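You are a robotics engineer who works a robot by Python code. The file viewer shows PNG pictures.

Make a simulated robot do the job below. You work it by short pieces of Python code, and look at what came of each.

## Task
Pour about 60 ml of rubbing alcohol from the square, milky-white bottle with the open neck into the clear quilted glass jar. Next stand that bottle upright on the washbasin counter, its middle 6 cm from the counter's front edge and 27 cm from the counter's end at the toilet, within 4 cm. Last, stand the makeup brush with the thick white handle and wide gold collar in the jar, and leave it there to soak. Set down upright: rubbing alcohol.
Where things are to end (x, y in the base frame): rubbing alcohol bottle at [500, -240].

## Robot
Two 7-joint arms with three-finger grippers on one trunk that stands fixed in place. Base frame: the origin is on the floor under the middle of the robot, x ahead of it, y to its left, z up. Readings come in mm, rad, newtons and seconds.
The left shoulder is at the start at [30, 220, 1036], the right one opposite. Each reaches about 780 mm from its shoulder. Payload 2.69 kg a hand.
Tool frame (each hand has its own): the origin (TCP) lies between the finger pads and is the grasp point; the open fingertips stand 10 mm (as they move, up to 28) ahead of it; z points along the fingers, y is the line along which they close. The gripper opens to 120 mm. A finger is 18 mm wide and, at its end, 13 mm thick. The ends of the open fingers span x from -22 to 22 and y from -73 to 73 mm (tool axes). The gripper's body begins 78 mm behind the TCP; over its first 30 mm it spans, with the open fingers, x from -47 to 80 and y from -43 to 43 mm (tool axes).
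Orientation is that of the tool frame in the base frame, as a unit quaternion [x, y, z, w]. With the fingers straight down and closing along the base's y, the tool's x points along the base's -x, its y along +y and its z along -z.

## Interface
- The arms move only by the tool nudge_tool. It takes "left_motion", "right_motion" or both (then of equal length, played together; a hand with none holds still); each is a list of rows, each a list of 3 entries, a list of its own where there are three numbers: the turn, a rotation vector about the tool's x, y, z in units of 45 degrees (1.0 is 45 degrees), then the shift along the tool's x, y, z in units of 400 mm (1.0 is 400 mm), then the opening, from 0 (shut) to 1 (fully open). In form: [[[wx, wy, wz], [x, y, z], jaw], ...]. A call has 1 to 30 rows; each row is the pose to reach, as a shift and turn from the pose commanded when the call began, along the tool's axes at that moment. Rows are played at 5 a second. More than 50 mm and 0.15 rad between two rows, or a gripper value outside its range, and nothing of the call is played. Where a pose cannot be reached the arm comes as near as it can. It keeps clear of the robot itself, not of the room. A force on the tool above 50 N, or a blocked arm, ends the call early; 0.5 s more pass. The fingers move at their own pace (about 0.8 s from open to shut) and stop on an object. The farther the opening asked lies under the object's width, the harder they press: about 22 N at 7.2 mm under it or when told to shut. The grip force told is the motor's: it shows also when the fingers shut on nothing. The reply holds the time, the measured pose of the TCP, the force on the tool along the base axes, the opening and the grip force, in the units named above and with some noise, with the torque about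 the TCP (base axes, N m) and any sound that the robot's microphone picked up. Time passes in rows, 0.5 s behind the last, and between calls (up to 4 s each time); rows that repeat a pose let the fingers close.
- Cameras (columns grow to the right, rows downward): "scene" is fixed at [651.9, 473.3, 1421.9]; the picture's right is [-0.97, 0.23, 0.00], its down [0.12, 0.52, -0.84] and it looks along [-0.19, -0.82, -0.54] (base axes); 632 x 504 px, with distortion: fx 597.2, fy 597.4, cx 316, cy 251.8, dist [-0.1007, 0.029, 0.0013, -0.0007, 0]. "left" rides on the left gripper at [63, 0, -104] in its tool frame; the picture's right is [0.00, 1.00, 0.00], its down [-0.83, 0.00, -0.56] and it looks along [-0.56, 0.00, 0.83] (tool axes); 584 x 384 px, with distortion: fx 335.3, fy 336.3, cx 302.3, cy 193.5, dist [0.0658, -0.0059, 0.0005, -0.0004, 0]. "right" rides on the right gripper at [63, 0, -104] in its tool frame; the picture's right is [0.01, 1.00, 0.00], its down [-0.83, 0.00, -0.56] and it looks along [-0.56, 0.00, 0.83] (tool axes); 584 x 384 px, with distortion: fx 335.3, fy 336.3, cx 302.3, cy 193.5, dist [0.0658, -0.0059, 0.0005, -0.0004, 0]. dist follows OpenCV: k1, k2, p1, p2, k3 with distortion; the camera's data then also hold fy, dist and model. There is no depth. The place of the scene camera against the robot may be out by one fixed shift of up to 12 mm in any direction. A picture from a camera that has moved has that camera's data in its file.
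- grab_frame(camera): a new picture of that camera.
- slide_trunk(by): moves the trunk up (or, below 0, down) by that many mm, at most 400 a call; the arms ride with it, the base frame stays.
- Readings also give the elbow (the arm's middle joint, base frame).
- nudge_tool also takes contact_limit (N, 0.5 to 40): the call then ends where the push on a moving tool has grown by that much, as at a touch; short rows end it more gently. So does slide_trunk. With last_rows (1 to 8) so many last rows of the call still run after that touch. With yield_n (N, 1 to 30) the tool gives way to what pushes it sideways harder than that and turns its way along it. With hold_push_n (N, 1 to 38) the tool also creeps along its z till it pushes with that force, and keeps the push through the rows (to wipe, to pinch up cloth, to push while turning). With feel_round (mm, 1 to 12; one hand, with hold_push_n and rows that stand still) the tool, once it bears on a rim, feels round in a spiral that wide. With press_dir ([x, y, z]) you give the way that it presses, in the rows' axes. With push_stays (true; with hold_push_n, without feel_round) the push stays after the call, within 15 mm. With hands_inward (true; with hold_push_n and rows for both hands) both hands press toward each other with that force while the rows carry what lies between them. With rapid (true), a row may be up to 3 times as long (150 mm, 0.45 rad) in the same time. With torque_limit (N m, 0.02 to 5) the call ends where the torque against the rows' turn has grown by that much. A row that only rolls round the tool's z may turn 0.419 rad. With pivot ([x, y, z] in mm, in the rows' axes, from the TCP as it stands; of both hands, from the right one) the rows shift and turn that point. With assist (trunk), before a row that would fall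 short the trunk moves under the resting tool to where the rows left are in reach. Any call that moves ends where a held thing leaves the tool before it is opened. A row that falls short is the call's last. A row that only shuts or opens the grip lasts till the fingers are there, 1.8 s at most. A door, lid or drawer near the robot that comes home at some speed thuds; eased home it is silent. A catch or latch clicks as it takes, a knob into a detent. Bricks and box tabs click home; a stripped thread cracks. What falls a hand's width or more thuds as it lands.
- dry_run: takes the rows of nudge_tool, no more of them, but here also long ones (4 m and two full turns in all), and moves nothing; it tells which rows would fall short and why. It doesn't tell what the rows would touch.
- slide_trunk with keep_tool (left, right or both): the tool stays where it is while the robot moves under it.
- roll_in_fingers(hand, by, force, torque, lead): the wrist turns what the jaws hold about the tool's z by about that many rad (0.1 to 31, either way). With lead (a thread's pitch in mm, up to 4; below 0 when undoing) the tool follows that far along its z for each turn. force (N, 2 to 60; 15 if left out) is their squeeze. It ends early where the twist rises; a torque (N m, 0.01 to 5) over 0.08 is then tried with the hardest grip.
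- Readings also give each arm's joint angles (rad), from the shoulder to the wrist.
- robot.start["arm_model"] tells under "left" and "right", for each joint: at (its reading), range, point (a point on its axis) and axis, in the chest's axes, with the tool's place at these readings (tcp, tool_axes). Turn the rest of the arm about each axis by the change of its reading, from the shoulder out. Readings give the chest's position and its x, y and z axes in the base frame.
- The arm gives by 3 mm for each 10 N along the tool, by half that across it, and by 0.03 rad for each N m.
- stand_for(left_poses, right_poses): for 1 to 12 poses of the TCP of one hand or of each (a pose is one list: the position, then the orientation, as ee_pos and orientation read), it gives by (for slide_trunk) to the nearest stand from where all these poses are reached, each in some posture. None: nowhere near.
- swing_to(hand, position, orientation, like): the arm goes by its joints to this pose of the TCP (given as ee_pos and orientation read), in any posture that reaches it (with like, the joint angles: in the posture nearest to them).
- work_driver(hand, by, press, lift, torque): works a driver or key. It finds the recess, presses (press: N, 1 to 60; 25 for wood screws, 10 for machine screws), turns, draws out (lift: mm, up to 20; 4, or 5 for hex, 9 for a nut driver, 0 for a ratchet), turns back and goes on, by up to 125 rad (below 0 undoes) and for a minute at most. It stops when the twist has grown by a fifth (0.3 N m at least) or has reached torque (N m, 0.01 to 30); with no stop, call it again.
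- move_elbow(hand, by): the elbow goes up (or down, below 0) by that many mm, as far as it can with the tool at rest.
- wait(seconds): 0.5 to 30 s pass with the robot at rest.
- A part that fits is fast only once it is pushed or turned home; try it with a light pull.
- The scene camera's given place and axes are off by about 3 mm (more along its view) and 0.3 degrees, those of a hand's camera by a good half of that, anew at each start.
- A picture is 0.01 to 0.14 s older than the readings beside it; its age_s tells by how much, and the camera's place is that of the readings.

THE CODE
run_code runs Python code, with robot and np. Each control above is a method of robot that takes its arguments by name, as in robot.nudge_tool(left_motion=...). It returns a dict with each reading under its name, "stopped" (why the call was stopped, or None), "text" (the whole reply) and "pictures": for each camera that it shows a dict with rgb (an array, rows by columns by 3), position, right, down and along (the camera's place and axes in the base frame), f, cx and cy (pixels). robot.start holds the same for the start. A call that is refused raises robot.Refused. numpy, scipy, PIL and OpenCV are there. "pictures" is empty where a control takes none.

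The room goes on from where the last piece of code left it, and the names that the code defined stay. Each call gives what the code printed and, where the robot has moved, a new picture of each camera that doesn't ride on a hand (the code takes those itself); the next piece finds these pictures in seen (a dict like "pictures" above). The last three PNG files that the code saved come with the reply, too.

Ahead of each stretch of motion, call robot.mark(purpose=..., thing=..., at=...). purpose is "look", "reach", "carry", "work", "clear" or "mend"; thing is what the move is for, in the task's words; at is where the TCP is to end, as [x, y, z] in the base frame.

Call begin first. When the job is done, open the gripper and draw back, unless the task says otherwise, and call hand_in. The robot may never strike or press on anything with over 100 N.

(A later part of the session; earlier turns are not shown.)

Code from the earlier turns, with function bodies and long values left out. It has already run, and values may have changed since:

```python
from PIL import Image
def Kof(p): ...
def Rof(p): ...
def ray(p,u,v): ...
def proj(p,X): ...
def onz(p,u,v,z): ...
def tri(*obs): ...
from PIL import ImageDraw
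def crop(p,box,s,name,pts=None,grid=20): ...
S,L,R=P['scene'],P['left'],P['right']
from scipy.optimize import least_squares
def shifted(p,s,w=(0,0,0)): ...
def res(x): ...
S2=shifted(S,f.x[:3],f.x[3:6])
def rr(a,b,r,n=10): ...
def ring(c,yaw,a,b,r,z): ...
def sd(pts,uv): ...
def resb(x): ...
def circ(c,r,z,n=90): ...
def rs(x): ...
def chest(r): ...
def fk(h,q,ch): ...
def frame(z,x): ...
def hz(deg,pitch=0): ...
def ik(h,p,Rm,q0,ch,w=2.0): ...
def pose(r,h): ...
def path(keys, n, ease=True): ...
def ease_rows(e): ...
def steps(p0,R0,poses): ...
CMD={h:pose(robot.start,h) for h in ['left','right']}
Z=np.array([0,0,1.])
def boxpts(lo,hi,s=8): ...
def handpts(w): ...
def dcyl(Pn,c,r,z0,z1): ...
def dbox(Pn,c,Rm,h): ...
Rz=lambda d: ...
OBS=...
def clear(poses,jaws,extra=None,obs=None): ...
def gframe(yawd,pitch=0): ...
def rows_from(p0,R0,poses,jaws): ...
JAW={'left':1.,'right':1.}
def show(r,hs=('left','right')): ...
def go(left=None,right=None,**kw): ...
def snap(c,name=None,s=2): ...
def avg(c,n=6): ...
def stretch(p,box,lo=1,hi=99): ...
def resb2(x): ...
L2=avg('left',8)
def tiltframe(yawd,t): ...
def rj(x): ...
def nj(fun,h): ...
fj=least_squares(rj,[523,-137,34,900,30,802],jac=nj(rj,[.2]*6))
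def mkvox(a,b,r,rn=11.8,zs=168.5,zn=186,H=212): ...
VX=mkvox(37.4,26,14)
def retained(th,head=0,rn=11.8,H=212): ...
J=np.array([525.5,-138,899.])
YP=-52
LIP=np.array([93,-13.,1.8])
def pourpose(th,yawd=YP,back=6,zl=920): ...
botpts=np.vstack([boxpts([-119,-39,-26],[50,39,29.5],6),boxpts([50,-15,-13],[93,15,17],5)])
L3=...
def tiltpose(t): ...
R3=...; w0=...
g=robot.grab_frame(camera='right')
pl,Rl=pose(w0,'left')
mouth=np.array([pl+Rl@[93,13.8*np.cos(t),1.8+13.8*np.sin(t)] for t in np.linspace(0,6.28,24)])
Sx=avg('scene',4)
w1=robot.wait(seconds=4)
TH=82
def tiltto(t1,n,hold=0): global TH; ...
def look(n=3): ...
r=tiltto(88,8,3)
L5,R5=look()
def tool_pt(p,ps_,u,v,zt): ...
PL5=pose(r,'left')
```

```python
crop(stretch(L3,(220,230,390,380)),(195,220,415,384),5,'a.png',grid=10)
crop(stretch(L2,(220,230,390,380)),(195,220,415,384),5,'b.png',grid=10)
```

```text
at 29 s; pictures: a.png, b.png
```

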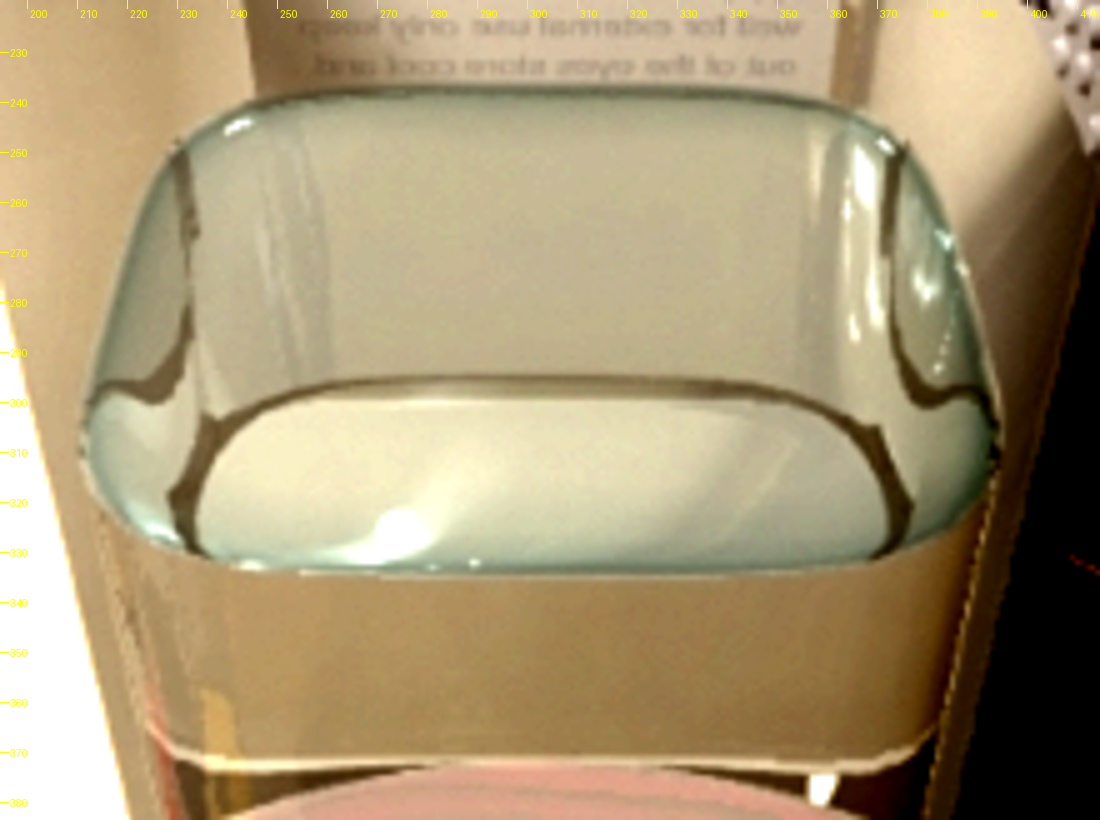

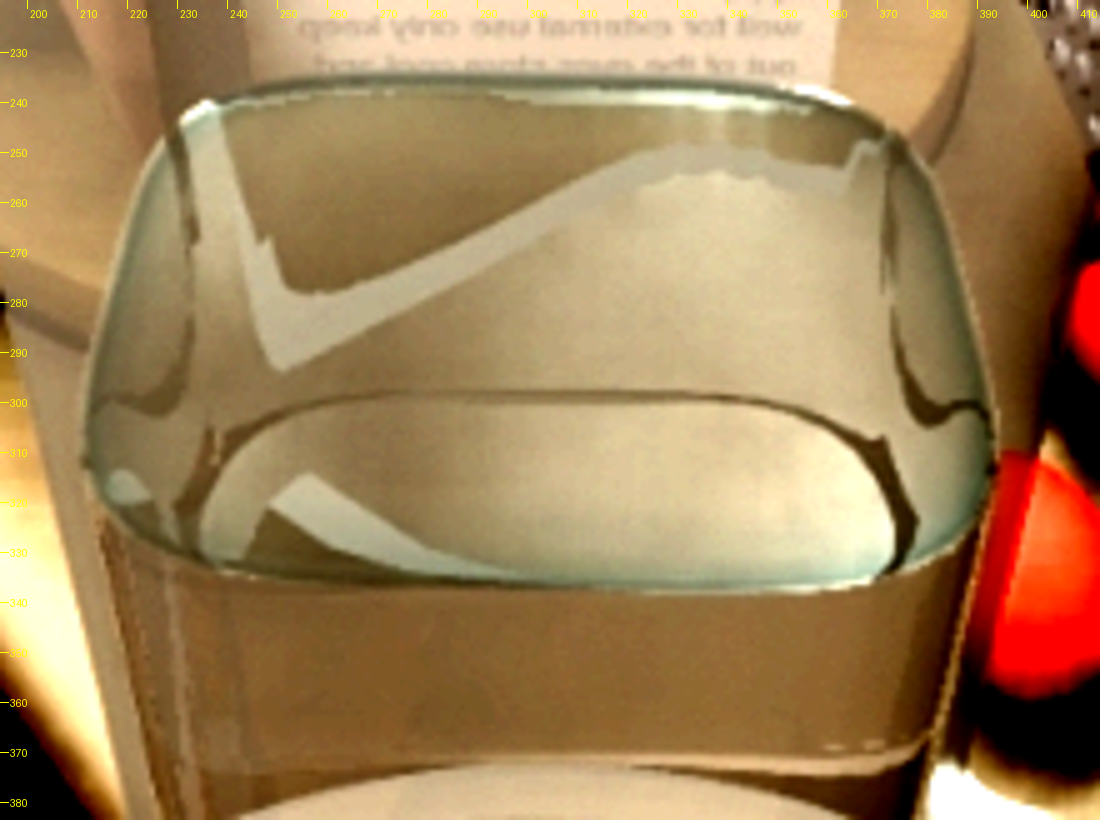

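```python
def tocam(p,ps_):
    pl,Rl=ps_;q=dict(p);q['position']=Rl.T@(np.array(p['position'])-pl)
    for k in ['right','down','along']: q[k]=Rl.T@np.array(p[k])
    return q
LT=tocam(L5,PL5);print(LT['position'],LT['along'])
outl=[(210.7,308),(214,290),(221,266),(228.5,250),(238,242),(255,237.7),(280,236.5),(320,236.5),(350,238),(365,242),(375,249),(382,262),(389,280),(394.3,303),(392,318),(383,327),(368,332),(340,334.3),(300,334.5),(260,334),(236,331.5),(220,325),(212.5,317)]
def ringT(xl,yc,zc,a,b,r):
    q=rr(a,b,r,16);return np.c_[np.full(len(q),xl),q[:,0]+yc,q[:,1]+zc]
for xl in (-47,-50.5,-54):
    def rl(x): u=proj(LT,ringT(xl,*x));return np.array([sd(u,q) for q in outl])
    fl=least_squares(rl,[0,2,37,26,14],jac=nj(rl,[.1]*5));x=fl.x;print(xl,x.round(2),np.abs(fl.fun).max().round(1),'area',round(4*x[2]*x[3]-(4-np.pi)*x[4]**2))
    if xl==-50.5: LX=x
sil=[(133,25),(147,85),(165,155),(190,260),(203,312),(218,380),(471,25),(458,85),(441,155),(416,250),(387,378)]
def ro(x):
    u=proj(LT,np.r_[ringT(52,LX[0],LX[1],LX[2]+x[0],LX[3]+x[0],LX[4]+x[0]),ringT(-119,LX[0],LX[1],LX[2]+x[0],LX[3]+x[0],LX[4]+x[0])]);return np.array([sd(u,q) for q in sil])
fo=least_squares(ro,[2.],jac=nj(ro,[.1]));print('wall',fo.x,fo.fun.round(1))
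```

```text
[  63.42932799   -1.14898096 -104.00192399] [-0.55511333 -0.00000769  0.83184144]
-47 [-1.25 -3.52 36.49 26.24 15.82] 1.6 area 3616
-50.5 [-1.25 -0.34 37.65 27.08 16.32] 1.6 area 3849
-54 [-1.26  2.85 38.8  27.91 16.82] 1.6 area 4089
wall [2.16516927] [ 2.6  1.3  1.5 -0.2 -0.5 -2.7 -0.  -1.5 -1.5  0.4 -1.6]
at 29 s; pictures: none, as the robot has not moved
```

```python
r=tiltto(90.7,5,3);L6,R6=look(1)
```

```text
t 34.7 None tilt 90.61 lip [ 520.4 -139.6  920.3] F [-0.04, 0.14, -2.6] [0.5, 0.8, -2.0] [0.01, -0.06, 0.01] []
at 35 s; pictures: scene, l.png, r.png
```

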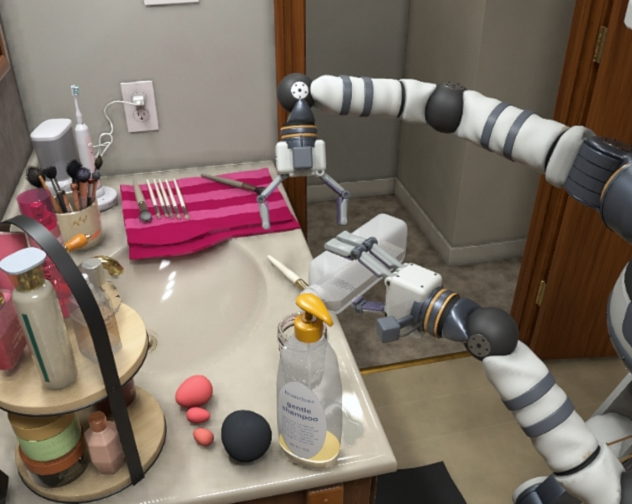

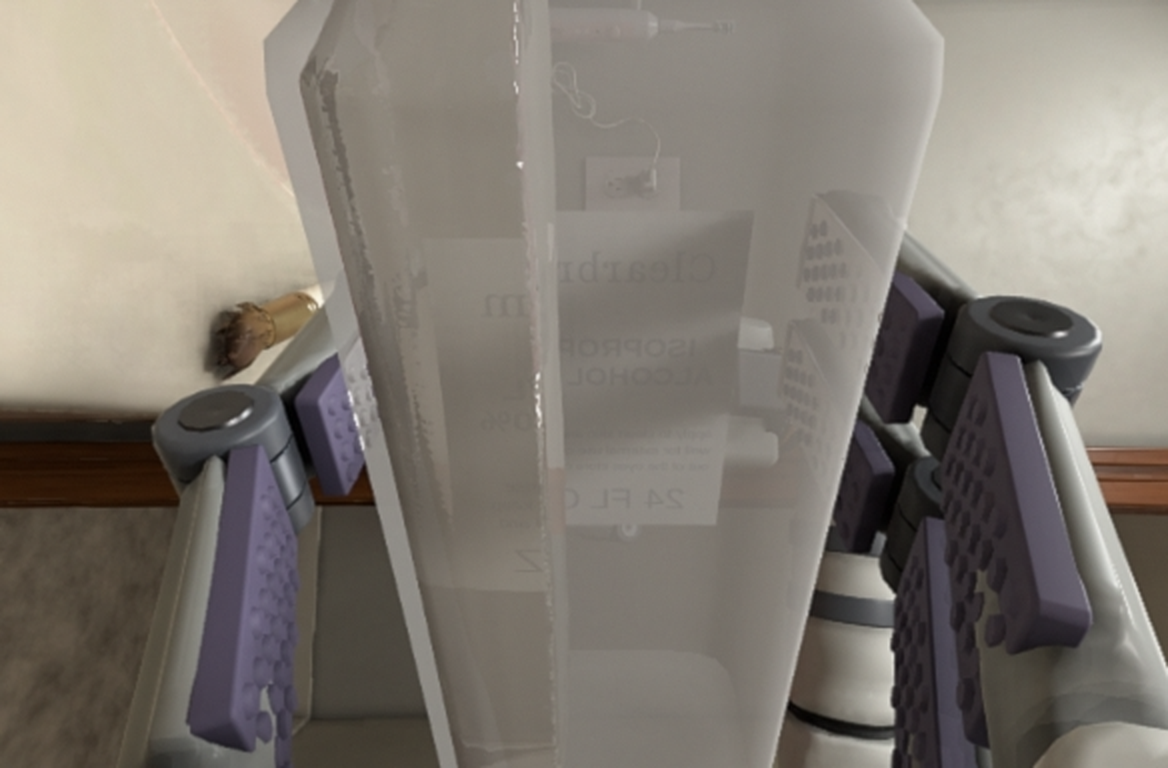

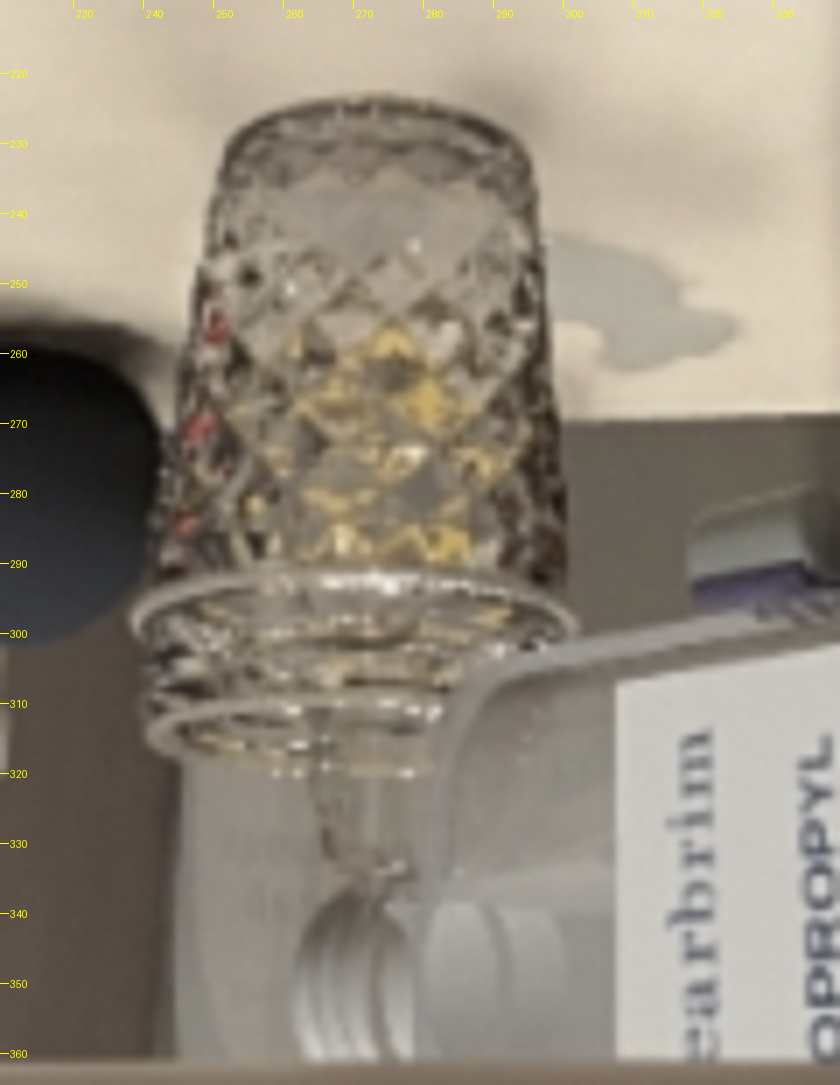

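```python
from scipy.ndimage import map_coordinates,gaussian_filter
def strip(p,name):
    # resample the near and far walls of the bottle into tool coordinates (x along the bottle, y height)
    xs=np.arange(50,-85,-.25);ys=np.arange(-24,0,.0625);X,Y=np.meshgrid(xs,ys);ims=[]
    for zt in (-26.5,27):
        uv=proj(LT,np.c_[X.ravel(),Y.ravel(),np.full(X.size,zt)])
        g=map_coordinates(p['rgb'].astype(float).mean(2),[uv[:,1],uv[:,0]],order=3,mode='nearest').reshape(X.shape);ims.append(g)
    a=np.hstack(ims);a=np.clip((a-np.percentile(a,1))/(np.percentile(a,99.5)-np.percentile(a,1))*255,0,255)
    im=Image.fromarray(a.astype(np.uint8)).convert('RGB');d=ImageDraw.Draw(im)
    for y in range(-24,0,2):
        for x0 in (0,530,1050): d.line([x0,(y+24)*16,x0+12,(y+24)*16],fill=(255,255,0))
        d.text((14,(y+24)*16-5),str(y),fill=(255,255,0))
    d.line([(50+28)*4,0,(50+28)*4,384],fill=(0,255,0));d.line([540+(50+28)*4,0,540+(50+28)*4,384],fill=(0,255,0))
    return im
L7=avg('left',3);R7=avg('right',3)
def stack(ims,name,hor=False):
    a=(np.hstack if hor else np.vstack)([np.array(i) for i in ims]);Image.fromarray(a).save(name)
stack([strip(L5,''),strip(L6,''),strip(L7,'')],'a.png')
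def jarim(p):
    crop(p,(235,215,310,345),6,'t.png',grid=10);return Image.open('t.png').copy()
stack([jarim(R5),jarim(R6),jarim(R7)],'b.png',True)
import os;os.remove('t.png')
```

```text
at 39 s; pictures: a.png, b.png
```

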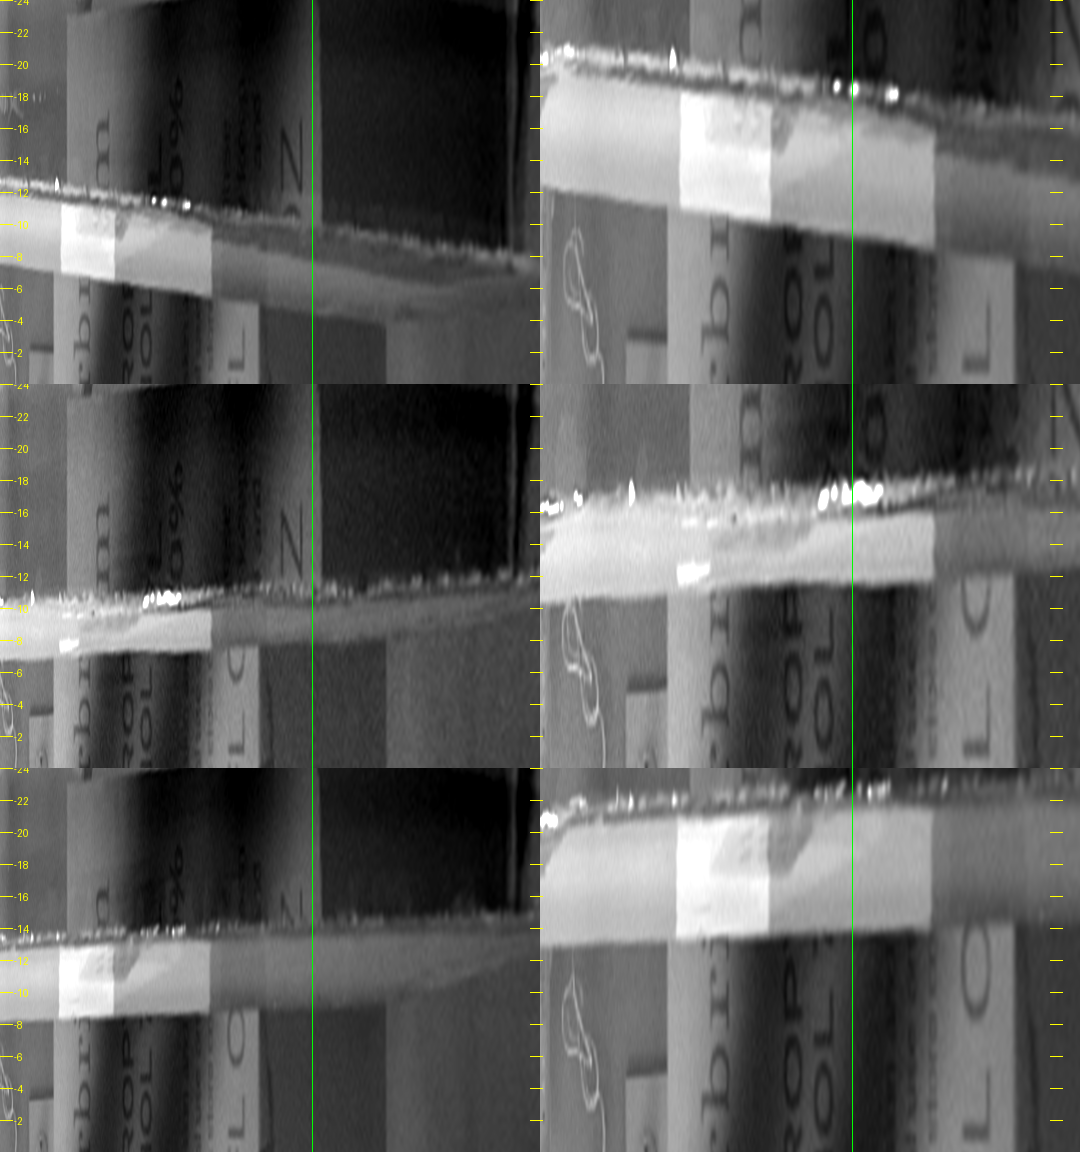

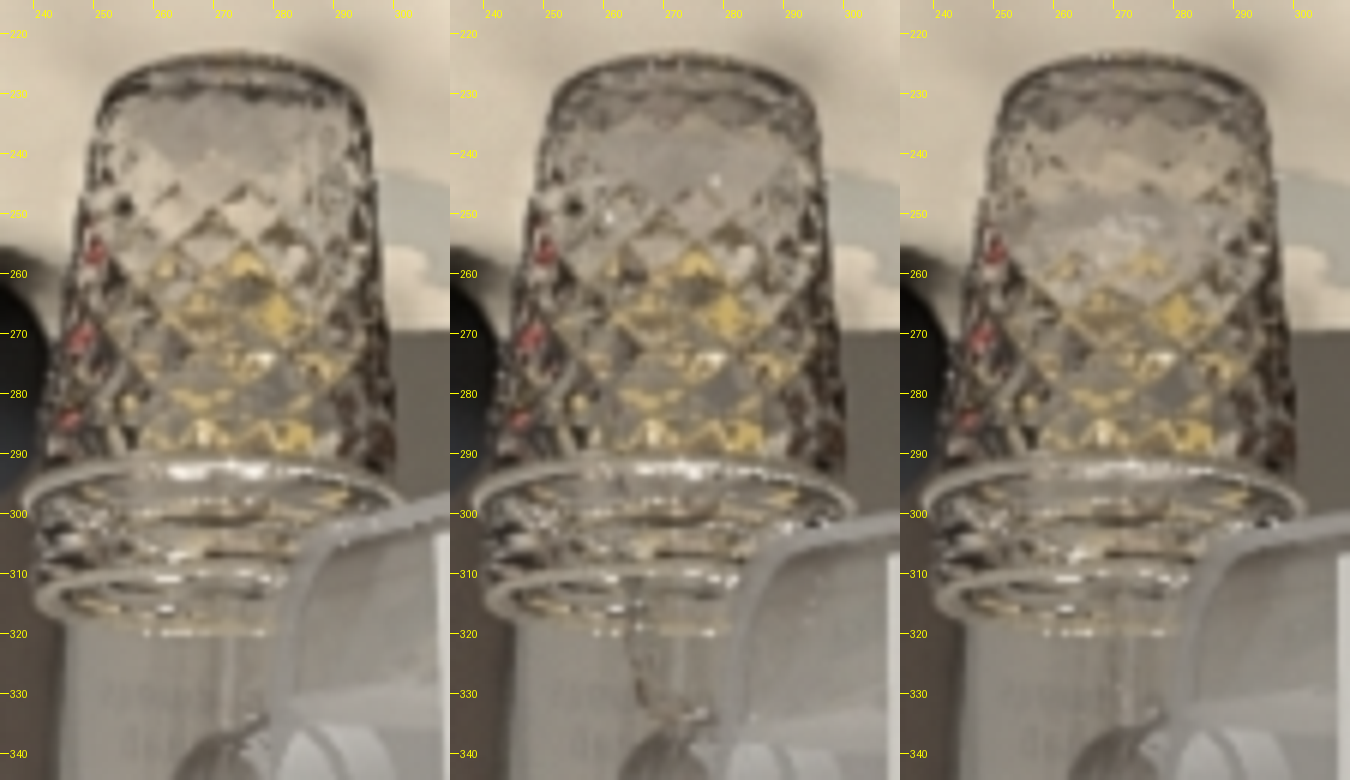

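```python
def gauge(p):
    xs=np.arange(-6,-46,-1.);ys=np.arange(-19,-7,.05);X,Y=np.meshgrid(xs,ys)
    uv=proj(LT,np.c_[X.ravel(),Y.ravel(),np.full(X.size,27)])
    g=map_coordinates(p['rgb'].astype(float).mean(2),[uv[:,1],uv[:,0]],order=3,mode='nearest').reshape(X.shape)
    d=gaussian_filter(g,(4,1),order=(1,0));d[:12]=0;d[-12:]=0
    y=ys[d.argmin(0)];m=np.abs(y-np.median(y))<1.2;k=np.polyfit(xs[m],y[m],1);return round(float(np.polyval(k,-28)),2),round(float(np.degrees(k[0])),2),int(m.sum())
for p in (L5,L6,L7,snap('left')): print(gauge(p))
def jz(p,u,v,rad):
    o,d=ray(p,u,v);oc=o[:2]-fj.x[:2];a=d[:2]@d[:2];b=oc@d[:2];t=(-b-np.sqrt(b*b-a*(oc@oc-rad**2)))/a;return (o+d*t)[2].round(1)
print('jar base',jz(R7,272,223.3,28.2),'inner floor',jz(R5,272,229,26),'level',jz(R7,272,247,27.5))
t=np.radians(91);hh=VX[:,1]*np.cos(t)-VX[:,0]*np.sin(t)
lv=lambda y:92*np.cos(t)+y
print([ (y,round((VX[:,2]*np.clip((lv(y)-hh)/.5+.5,0,1)).sum(),1)) for y in (-8.5,-13,-14.7)])
```

```text
(-9.25, -2.2, 33)
(-11.58, 0.09, 24)
(-13.78, 0.61, 40)
(-14.94, 0.62, 40)
jar base 803.2 inner floor 809.3 level 831.6
[(-8.5, np.float64(250.1)), (-13, np.float64(206.4)), (-14.7, np.float64(190.5))]
at 44 s; pictures: none, as the robot has not moved
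```

```python
vol=lambda p:round((-9.25-gauge(p)[0])*9.65,1)
for i in range(10):
    v_=vol(snap('left'));print(v_)
    if v_>=58.5: break
    robot.wait(seconds=0.5)
if v_>=56:
    ps=[pourpose(t) for t in (89.3,87.8,87.2,87)]
    r=go(left=(ps,JAW['left']));TH=87;show(r,['left'])
    w2=robot.wait(seconds=3);print(w2['left_mean force'])
L8=avg('left',3);R8=avg('right',3);print(gauge(L8),vol(L8))
stack([strip(L5,''),strip(L8,'')],'a.png');stack([jarim(R5),jarim(R7),jarim(R8)],'b.png',True);os.remove('t.png')
```

```text
57.4
58.8
t 49.2 stopped None
left [ 446.  -196.8  928.3] err [0.1 1.1 0.2] [ 0.12  0.39 -0.1 ] F [-0.5, 0.0, -2.3] T [0.04, -0.05, -0.02] w 74.6 17.9 q [0.791, -0.096, 2.3, 1.836, 0.168, 0.649, 1.686] elb [181.0, 171.1, 790.1]
[-0.14, 0.15, -2.08]
(-15.53, -2.3, 40) 60.6
at 52 s; pictures: scene, a.png, b.png
```

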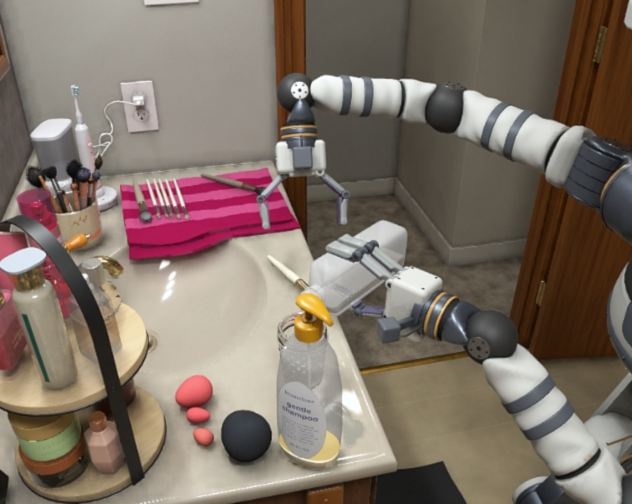

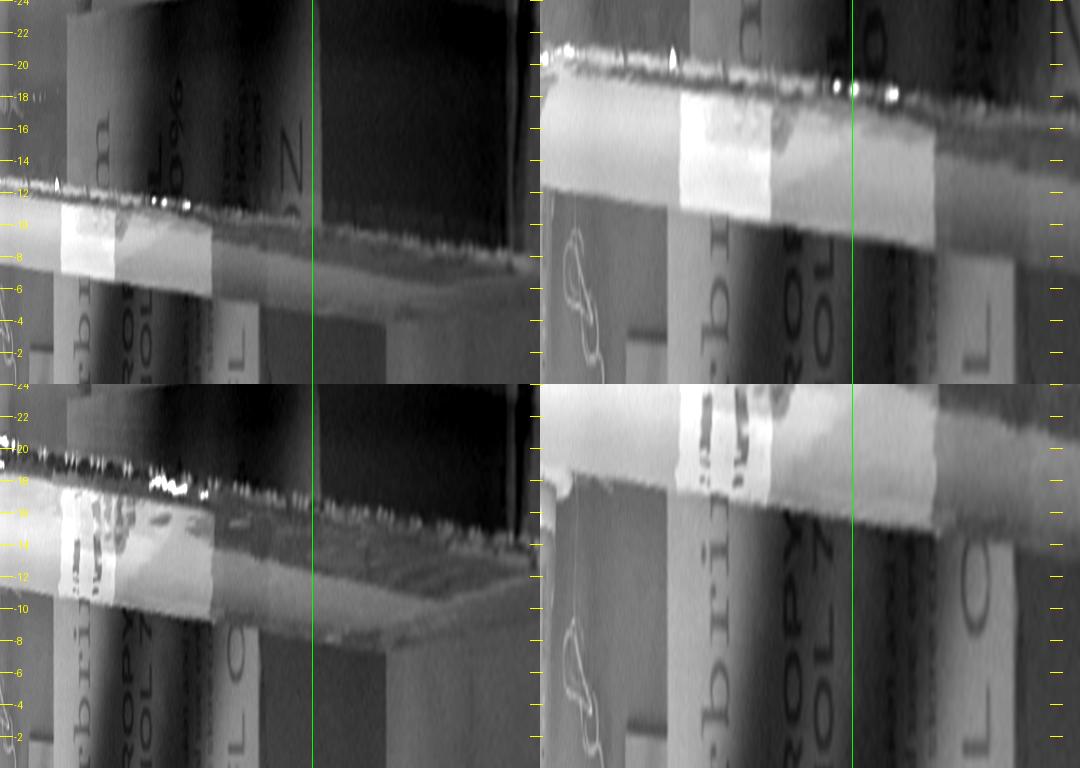

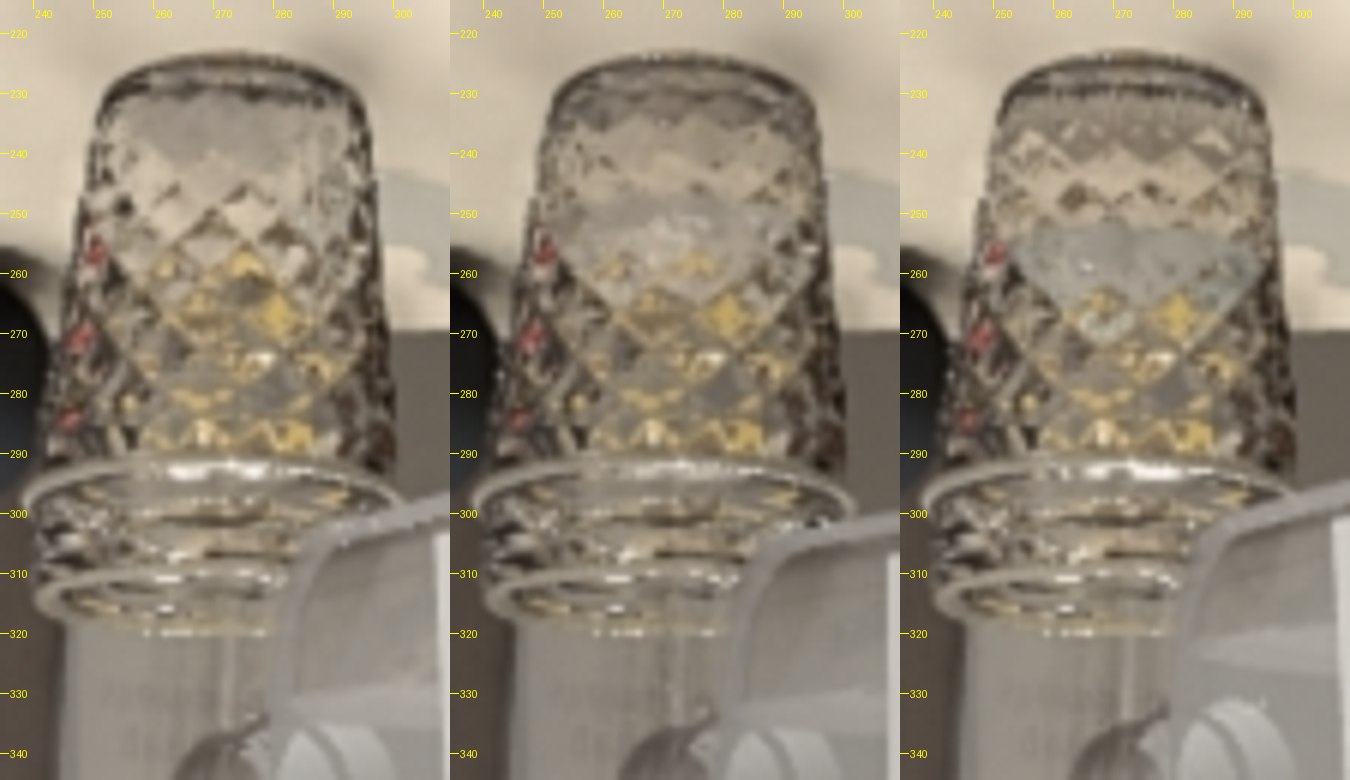

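```python
print('level',jz(R8,272,252,28))
print('basin edge',[onz(R,*q,801).round()[:2] for q in [(150,247),(200,245.5),(250,254),(270,263),(285,273),(303,300)]])
YS=-30;Rs=gframe(YS);SET=np.array([500,-240,920.5])-hz(YS)*1.0
def back(t):
    k=np.clip((87-t)/87,0,1)
    w=np.clip((k-.12)/.88,0,1);w=w*w*(3-2*w)
    yd=YP+(YS-YP)*w
    p=pourpose(87)[0]*(1-w)+SET*w
    p[2]=928+26*np.sin(np.pi/2*np.clip(k/.45,0,1))-14*np.clip((k-.8)/.2,0,1)**2
    return p,pourpose(t,yd)[1]
vel=np.array([2,4.5,6.5,7,7,7,7,7,7,7,6.5,5.5,4.5,3,1.5]);ths=87-np.cumsum(vel)/vel.sum()*87
ps=[back(t) for t in ths];ps[-1]=(SET+Z*15,Rs);ps+=[(SET+Z*7,Rs)]
print(steps(*CMD['left'],ps),clear(ps,[.63]*len(ps),extra=botpts));print(np.array([p for p,_ in ps]).round())
t=robot.dry_run(left_motion=rows_from(*CMD['left'],ps+[(SET,Rs),(SET-hz(YS)*100+Z*20,Rs)],[.55]*(len(ps)+2)))['text'];print(t)
```

```text
level 837.6
basin edge [array([ 538., -460.]), array([ 535., -375.]), array([ 555., -291.]), array([ 577., -257.]), array([ 603., -231.]), array([ 677., -197.])]
(np.float64(9.7), 0.139) {'shampoo': (57.1, 1), 'jar': (8.8, 1), 'stand': (194.5, 1), 'ball': (133.5, 0), 'counter': (7.5, 15)}
[[ 446. -198.  930.]
 [ 446. -198.  935.]
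 [ 446. -198.  942.]
 [ 449. -200.  947.]
 [ 453. -204.  952.]
 [ 459. -208.  954.]
 [ 467. -214.  954.]
 [ 474. -220.  954.]
 [ 482. -226.  954.]
 [ 488. -231.  954.]
 [ 494. -235.  954.]
 [ 497. -238.  951.]
 [ 499. -239.  947.]
 [ 499. -239.  942.]
 [ 499. -240.  936.]
 [ 499. -240.  928.]]
every row is in reach
at 52 s; pictures: scene
```

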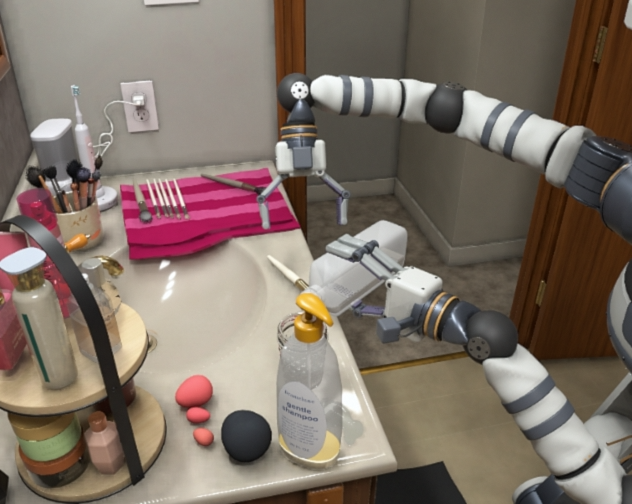

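```python
robot.mark(purpose='carry',thing='rubbing alcohol bottle',at=SET.round(1).tolist())
r=go(left=(ps,JAW['left']));show(r,['left'])
if not r['stopped']:
    r=go(left=([(SET+Z*3,Rs),(SET,Rs),(SET-Z*2,Rs),(SET-Z*4,Rs)],JAW['left']),contact_limit=3);show(r,['left']);print(r['text'][:200])
L9=snap('left','l.png');R9=snap('right','r.png')
```

```text
t 55.9 stopped None
left [ 499.9 -237.3  927.1] err [ 0.8  2.2 -0.4] [ 0.26  0.02 -0.1 ] F [0.7, -0.1, -2.0] T [0.01, 0.01, -0.04] w 74.6 18.4 q [1.171, -0.229, 1.909, 1.445, -0.541, 0.934, 1.171] elb [247.9, 128.5, 862.2]
t 57.3 stopped stopped in row 4 (left hand): the force on the tool changed by as much as was asked; the commanded pose now lies on the row's line, as far along as the tool got
left [ 498.1 -238.   919.7] err [0. 0. 0.] [0. 0. 0.] F [-0.6, 0.1, -0.1] T [-0.07, 0.0, -0.02] w 74.6 17.8 q [1.159, -0.225, 1.902, 1.433, -0.565, 0.922, 1.194] elb [248.8, 127.5, 860.9]
time: 57.3
left_ee_pos: [498.1, -238.0, 919.7]
left_orientation: [0.683, -0.184, 0.683, 0.184]
left_ft_force: [-0.6, 0.1, -0.1]
left_ft_torque: [-0.07, 0.0, -0.02]
left_gripper_width: 74.6
left_grasp_
at 57 s; pictures: scene, l.png, r.png
```

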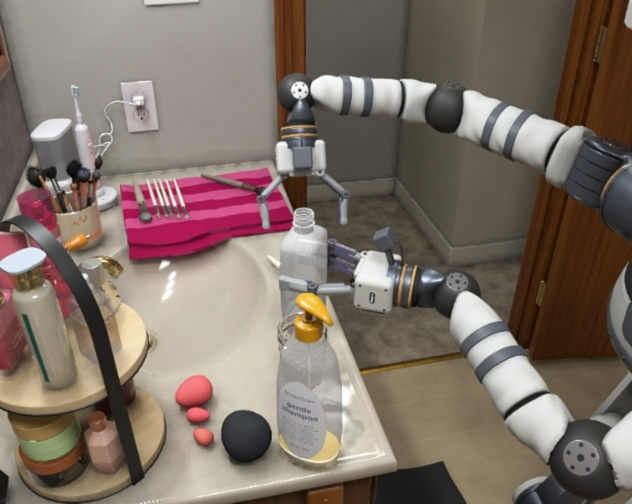

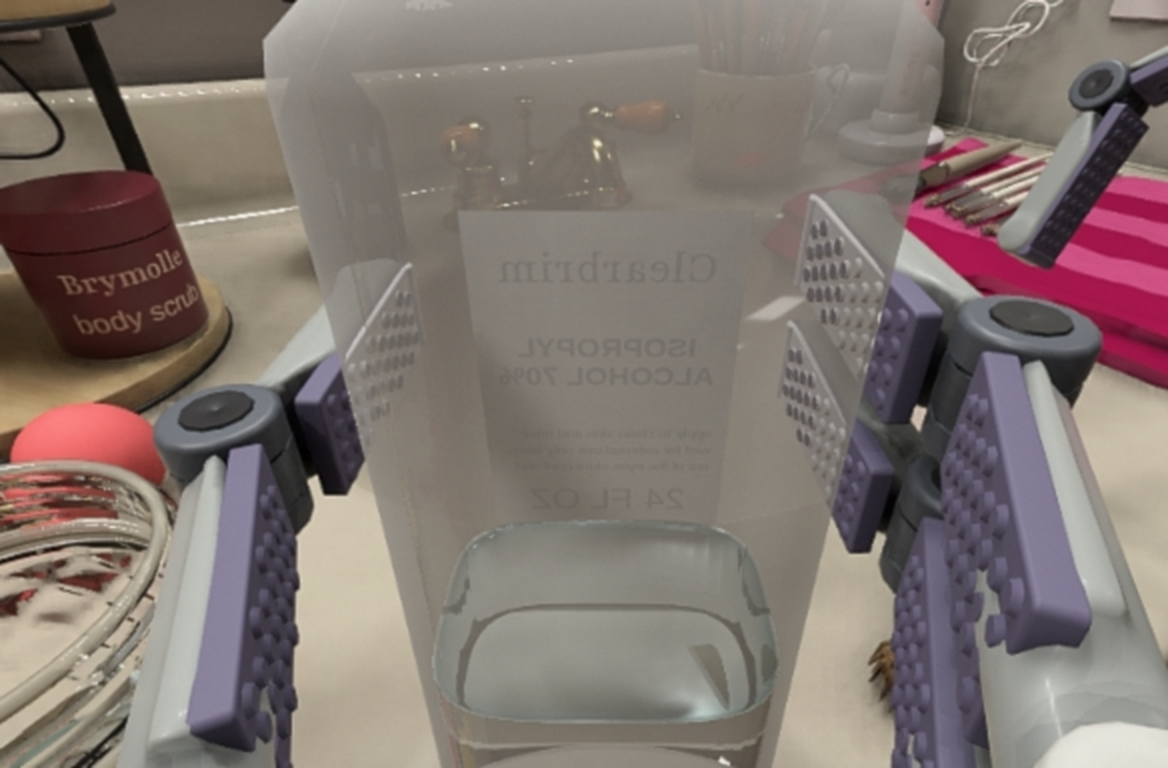

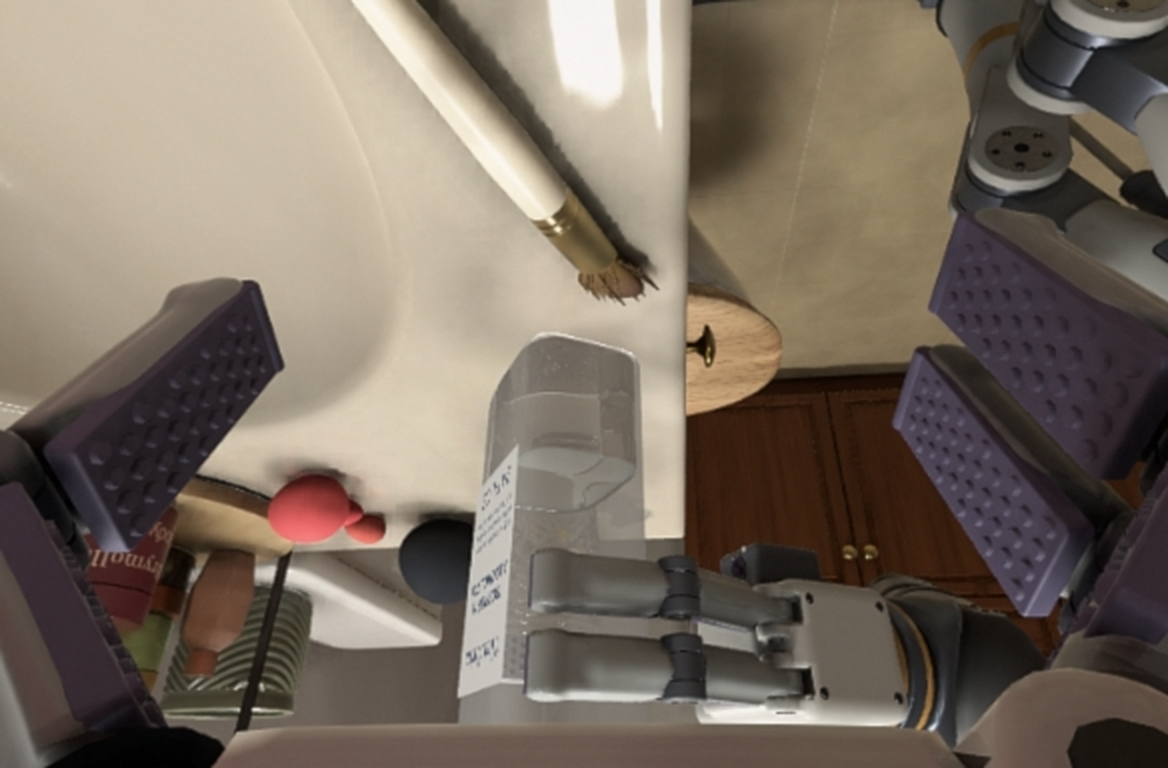

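```python
pl,Rl=CMD['left'];As=hz(YS)
BOT=(pl+Rl@[0,0,1.5])[:2]
OBS['jar']=lambda p:dcyl(p,J[:2],35,801,900)
OBS['bottle']=lambda p:min(dbox(p,np.r_[BOT,886],Rz(60),np.array([39,28,85])),dcyl(p,BOT,17,960,1014))
PARK=(np.array([405,35,1010.]),gframe(-56))
ps=path([(pl,Rl),(pl-As*45+Z*8,Rl),(pl-As*95+Z*25+np.array([0,8,0]),gframe(-35)),(np.array([392,-80,985.]),gframe(-48)),PARK],13)
jw=[98/120]*13
print(steps(pl,Rl,ps),clear([(pl,Rl)]+ps,[98/120]*14));print(np.array([p for p,_ in ps]).round())
t=robot.dry_run(left_motion=rows_from(pl,Rl,ps,jw))['text'];print(t)
cl=clear([(pl,Rl)]+ps,[98/120]*14)
if t.startswith('every') and min(v[0] for v in cl.values())>5:
    robot.mark(purpose='clear',thing='rubbing alcohol bottle',at=PARK[0].tolist())
    r=go(left=([(pl,Rl)],[98/120]));show(r,['left'])
    r=go(left=(ps,jw));show(r,['left'])
    L10=avg('left',4);R10=avg('right',4);Image.fromarray(L10['rgb']).resize((1168,768),Image.LANCZOS).save('l.png');crop(R10,(160,0,350,170),6,'r.png',grid=10)
```

```text
(np.float64(30.6), 0.066) {'shampoo': (34.3, 10), 'jar': (9.7, 0), 'stand': (192.1, 0), 'ball': (155.0, 0), 'counter': (71.7, 0), 'bottle': (9.9, 0)}
[[ 492. -234.  921.]
 [ 472. -223.  925.]
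 [ 446. -208.  931.]
 [ 423. -190.  941.]
 [ 406. -168.  952.]
 [ 396. -141.  963.]
 [ 392. -113.  974.]
 [ 392.  -84.  984.]
 [ 393.  -54.  992.]
 [ 396.  -25.  999.]
 [ 400.    5. 1005.]
 [ 404.   28. 1009.]
 [ 405.   35. 1010.]]
every row is in reach
t 58.1 stopped None
left [ 497.7 -239.   920.9] err [-0.4 -1.   1.2] [-0.   -0.    0.16] F [1.1, -0.3, 0.5] T [0.02, 0.03, 0.0] w 97.6 0.2 q [1.159, -0.229, 1.901, 1.429, -0.567, 0.922, 1.196] elb [244.8, 127.9, 860.3]
t 61.3 stopped None
left [ 404.3   35.3 1011.2] err [-0.7  0.3  1.2] [ 0.21 -0.11 -0.1 ] F [-0.3, -0.8, 0.5] T [0.0, 0.0, 0.0] w 97.6 0.0 q [1.319, 1.065, 2.082, 2.417, 0.433, 0.354, 0.942] elb [177.5, 462.4, 963.9]
at 61 s; pictures: scene, l.png, r.png
```

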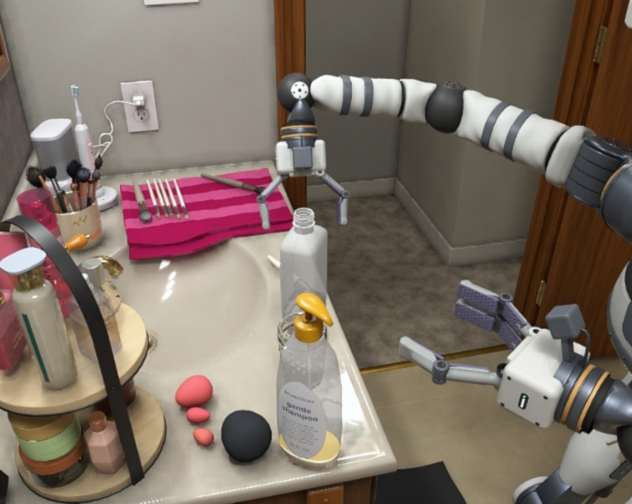

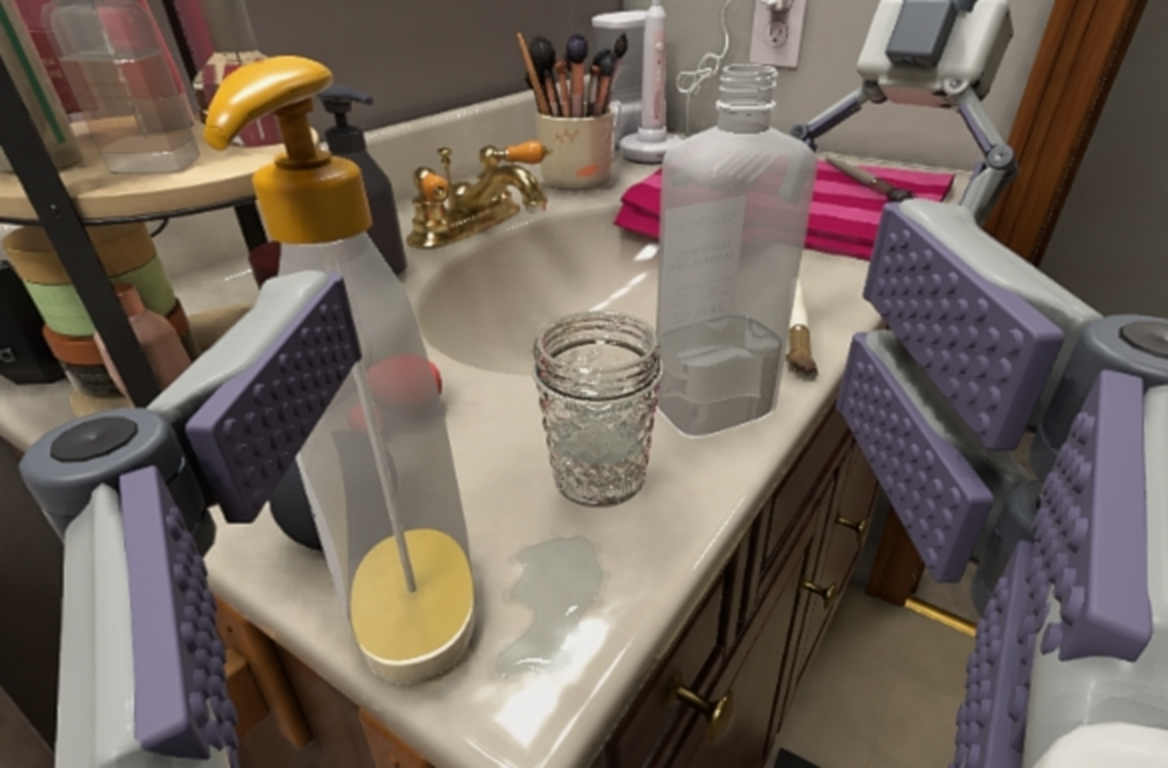

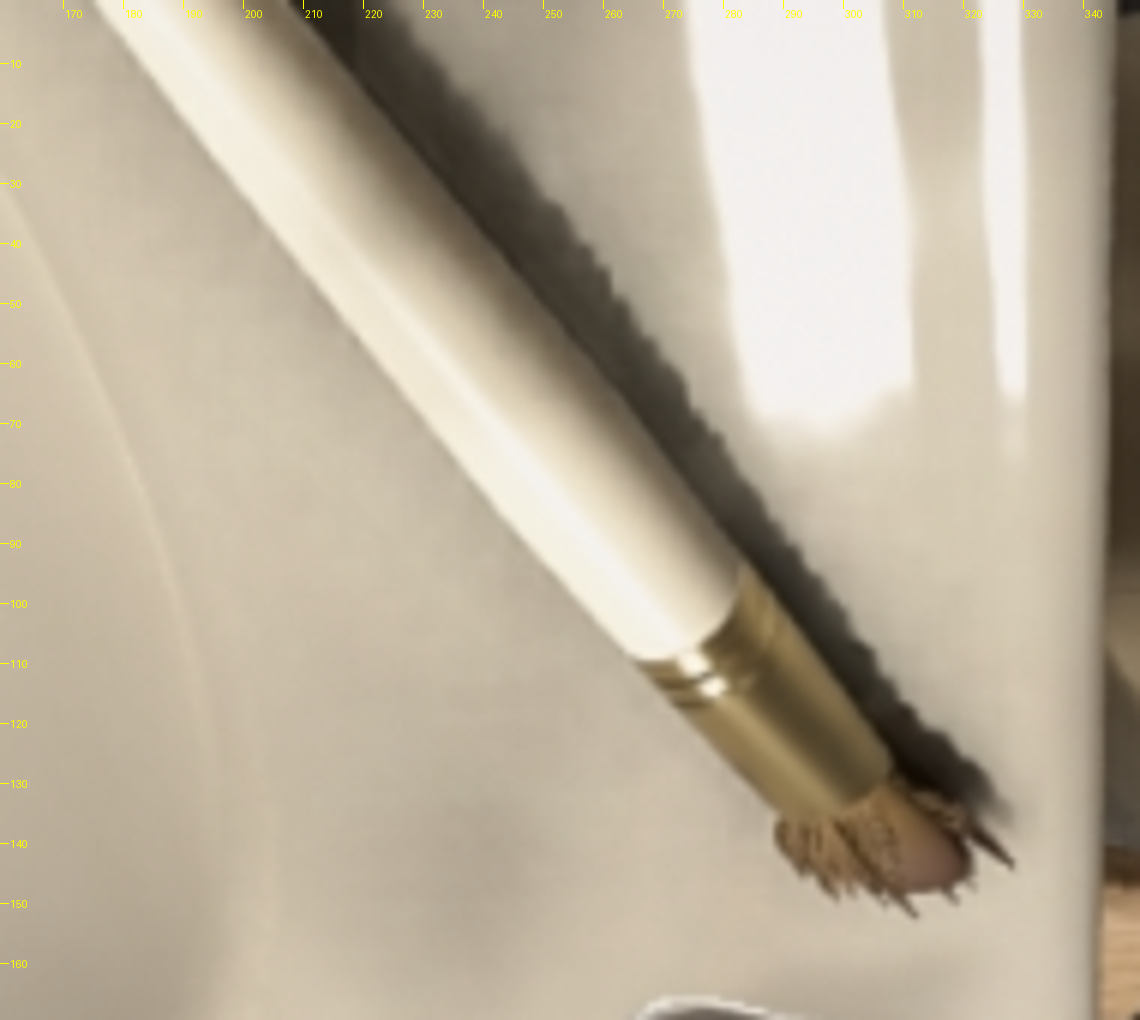

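```python
for zz in (808,):
    for a_,b_ in [((175,0),(207,0)),((220,57),(246,46)),((265,109),(284,94)),((291,135),(308,127))]:
        pa,pb=onz(R10,*a_,zz),onz(R10,*b_,zz);print(((pa+pb)/2).round(1),'width',abs((pa-pb)@hz(22.6)).round(1))
print('head end',onz(R10,312,145,808).round(1), tri((R10,312,145),(L10,403,186),(R,230,215)))
print('collar start',tri((R10,274.5,101.5),(R,199.5,225.5),(S2,297,280.5)),'collar end',tri((R10,299.5,131),(R,219,218.7),(L10,399.5,172)))
print('tip',tri((R,147.5,243.7),(S2,267.5,255)))
crop(S,(110,160,310,270),6,'a.png');crop(L10,(255,140,420,265),7,'b.png',grid=10,pts=proj(L10,circ(J[:2],32,899,30)))
```

```text
[ 513.9 -427.7  808. ] width 13.0
[ 502.6 -399.6  808. ] width 16.6
[ 487.  -361.5  808. ] width 17.6
[ 474.2 -331.7  808. ] width 14.8
head end [ 466.5 -314.9  808. ] (array([ 464. , -313.3,  804.6]), [3.2, 4.9, 2.5])
collar start (array([ 485.2, -364.9,  809.6]), [1.5, 1.5, 0.4]) collar end (array([ 473.4, -333.5,  809.2]), [0.5, 2.6, 2.2])
tip (array([ 522.4, -457.4,  809.6]), [0.0, 0.0])
at 61 s; pictures: a.png, b.png
```

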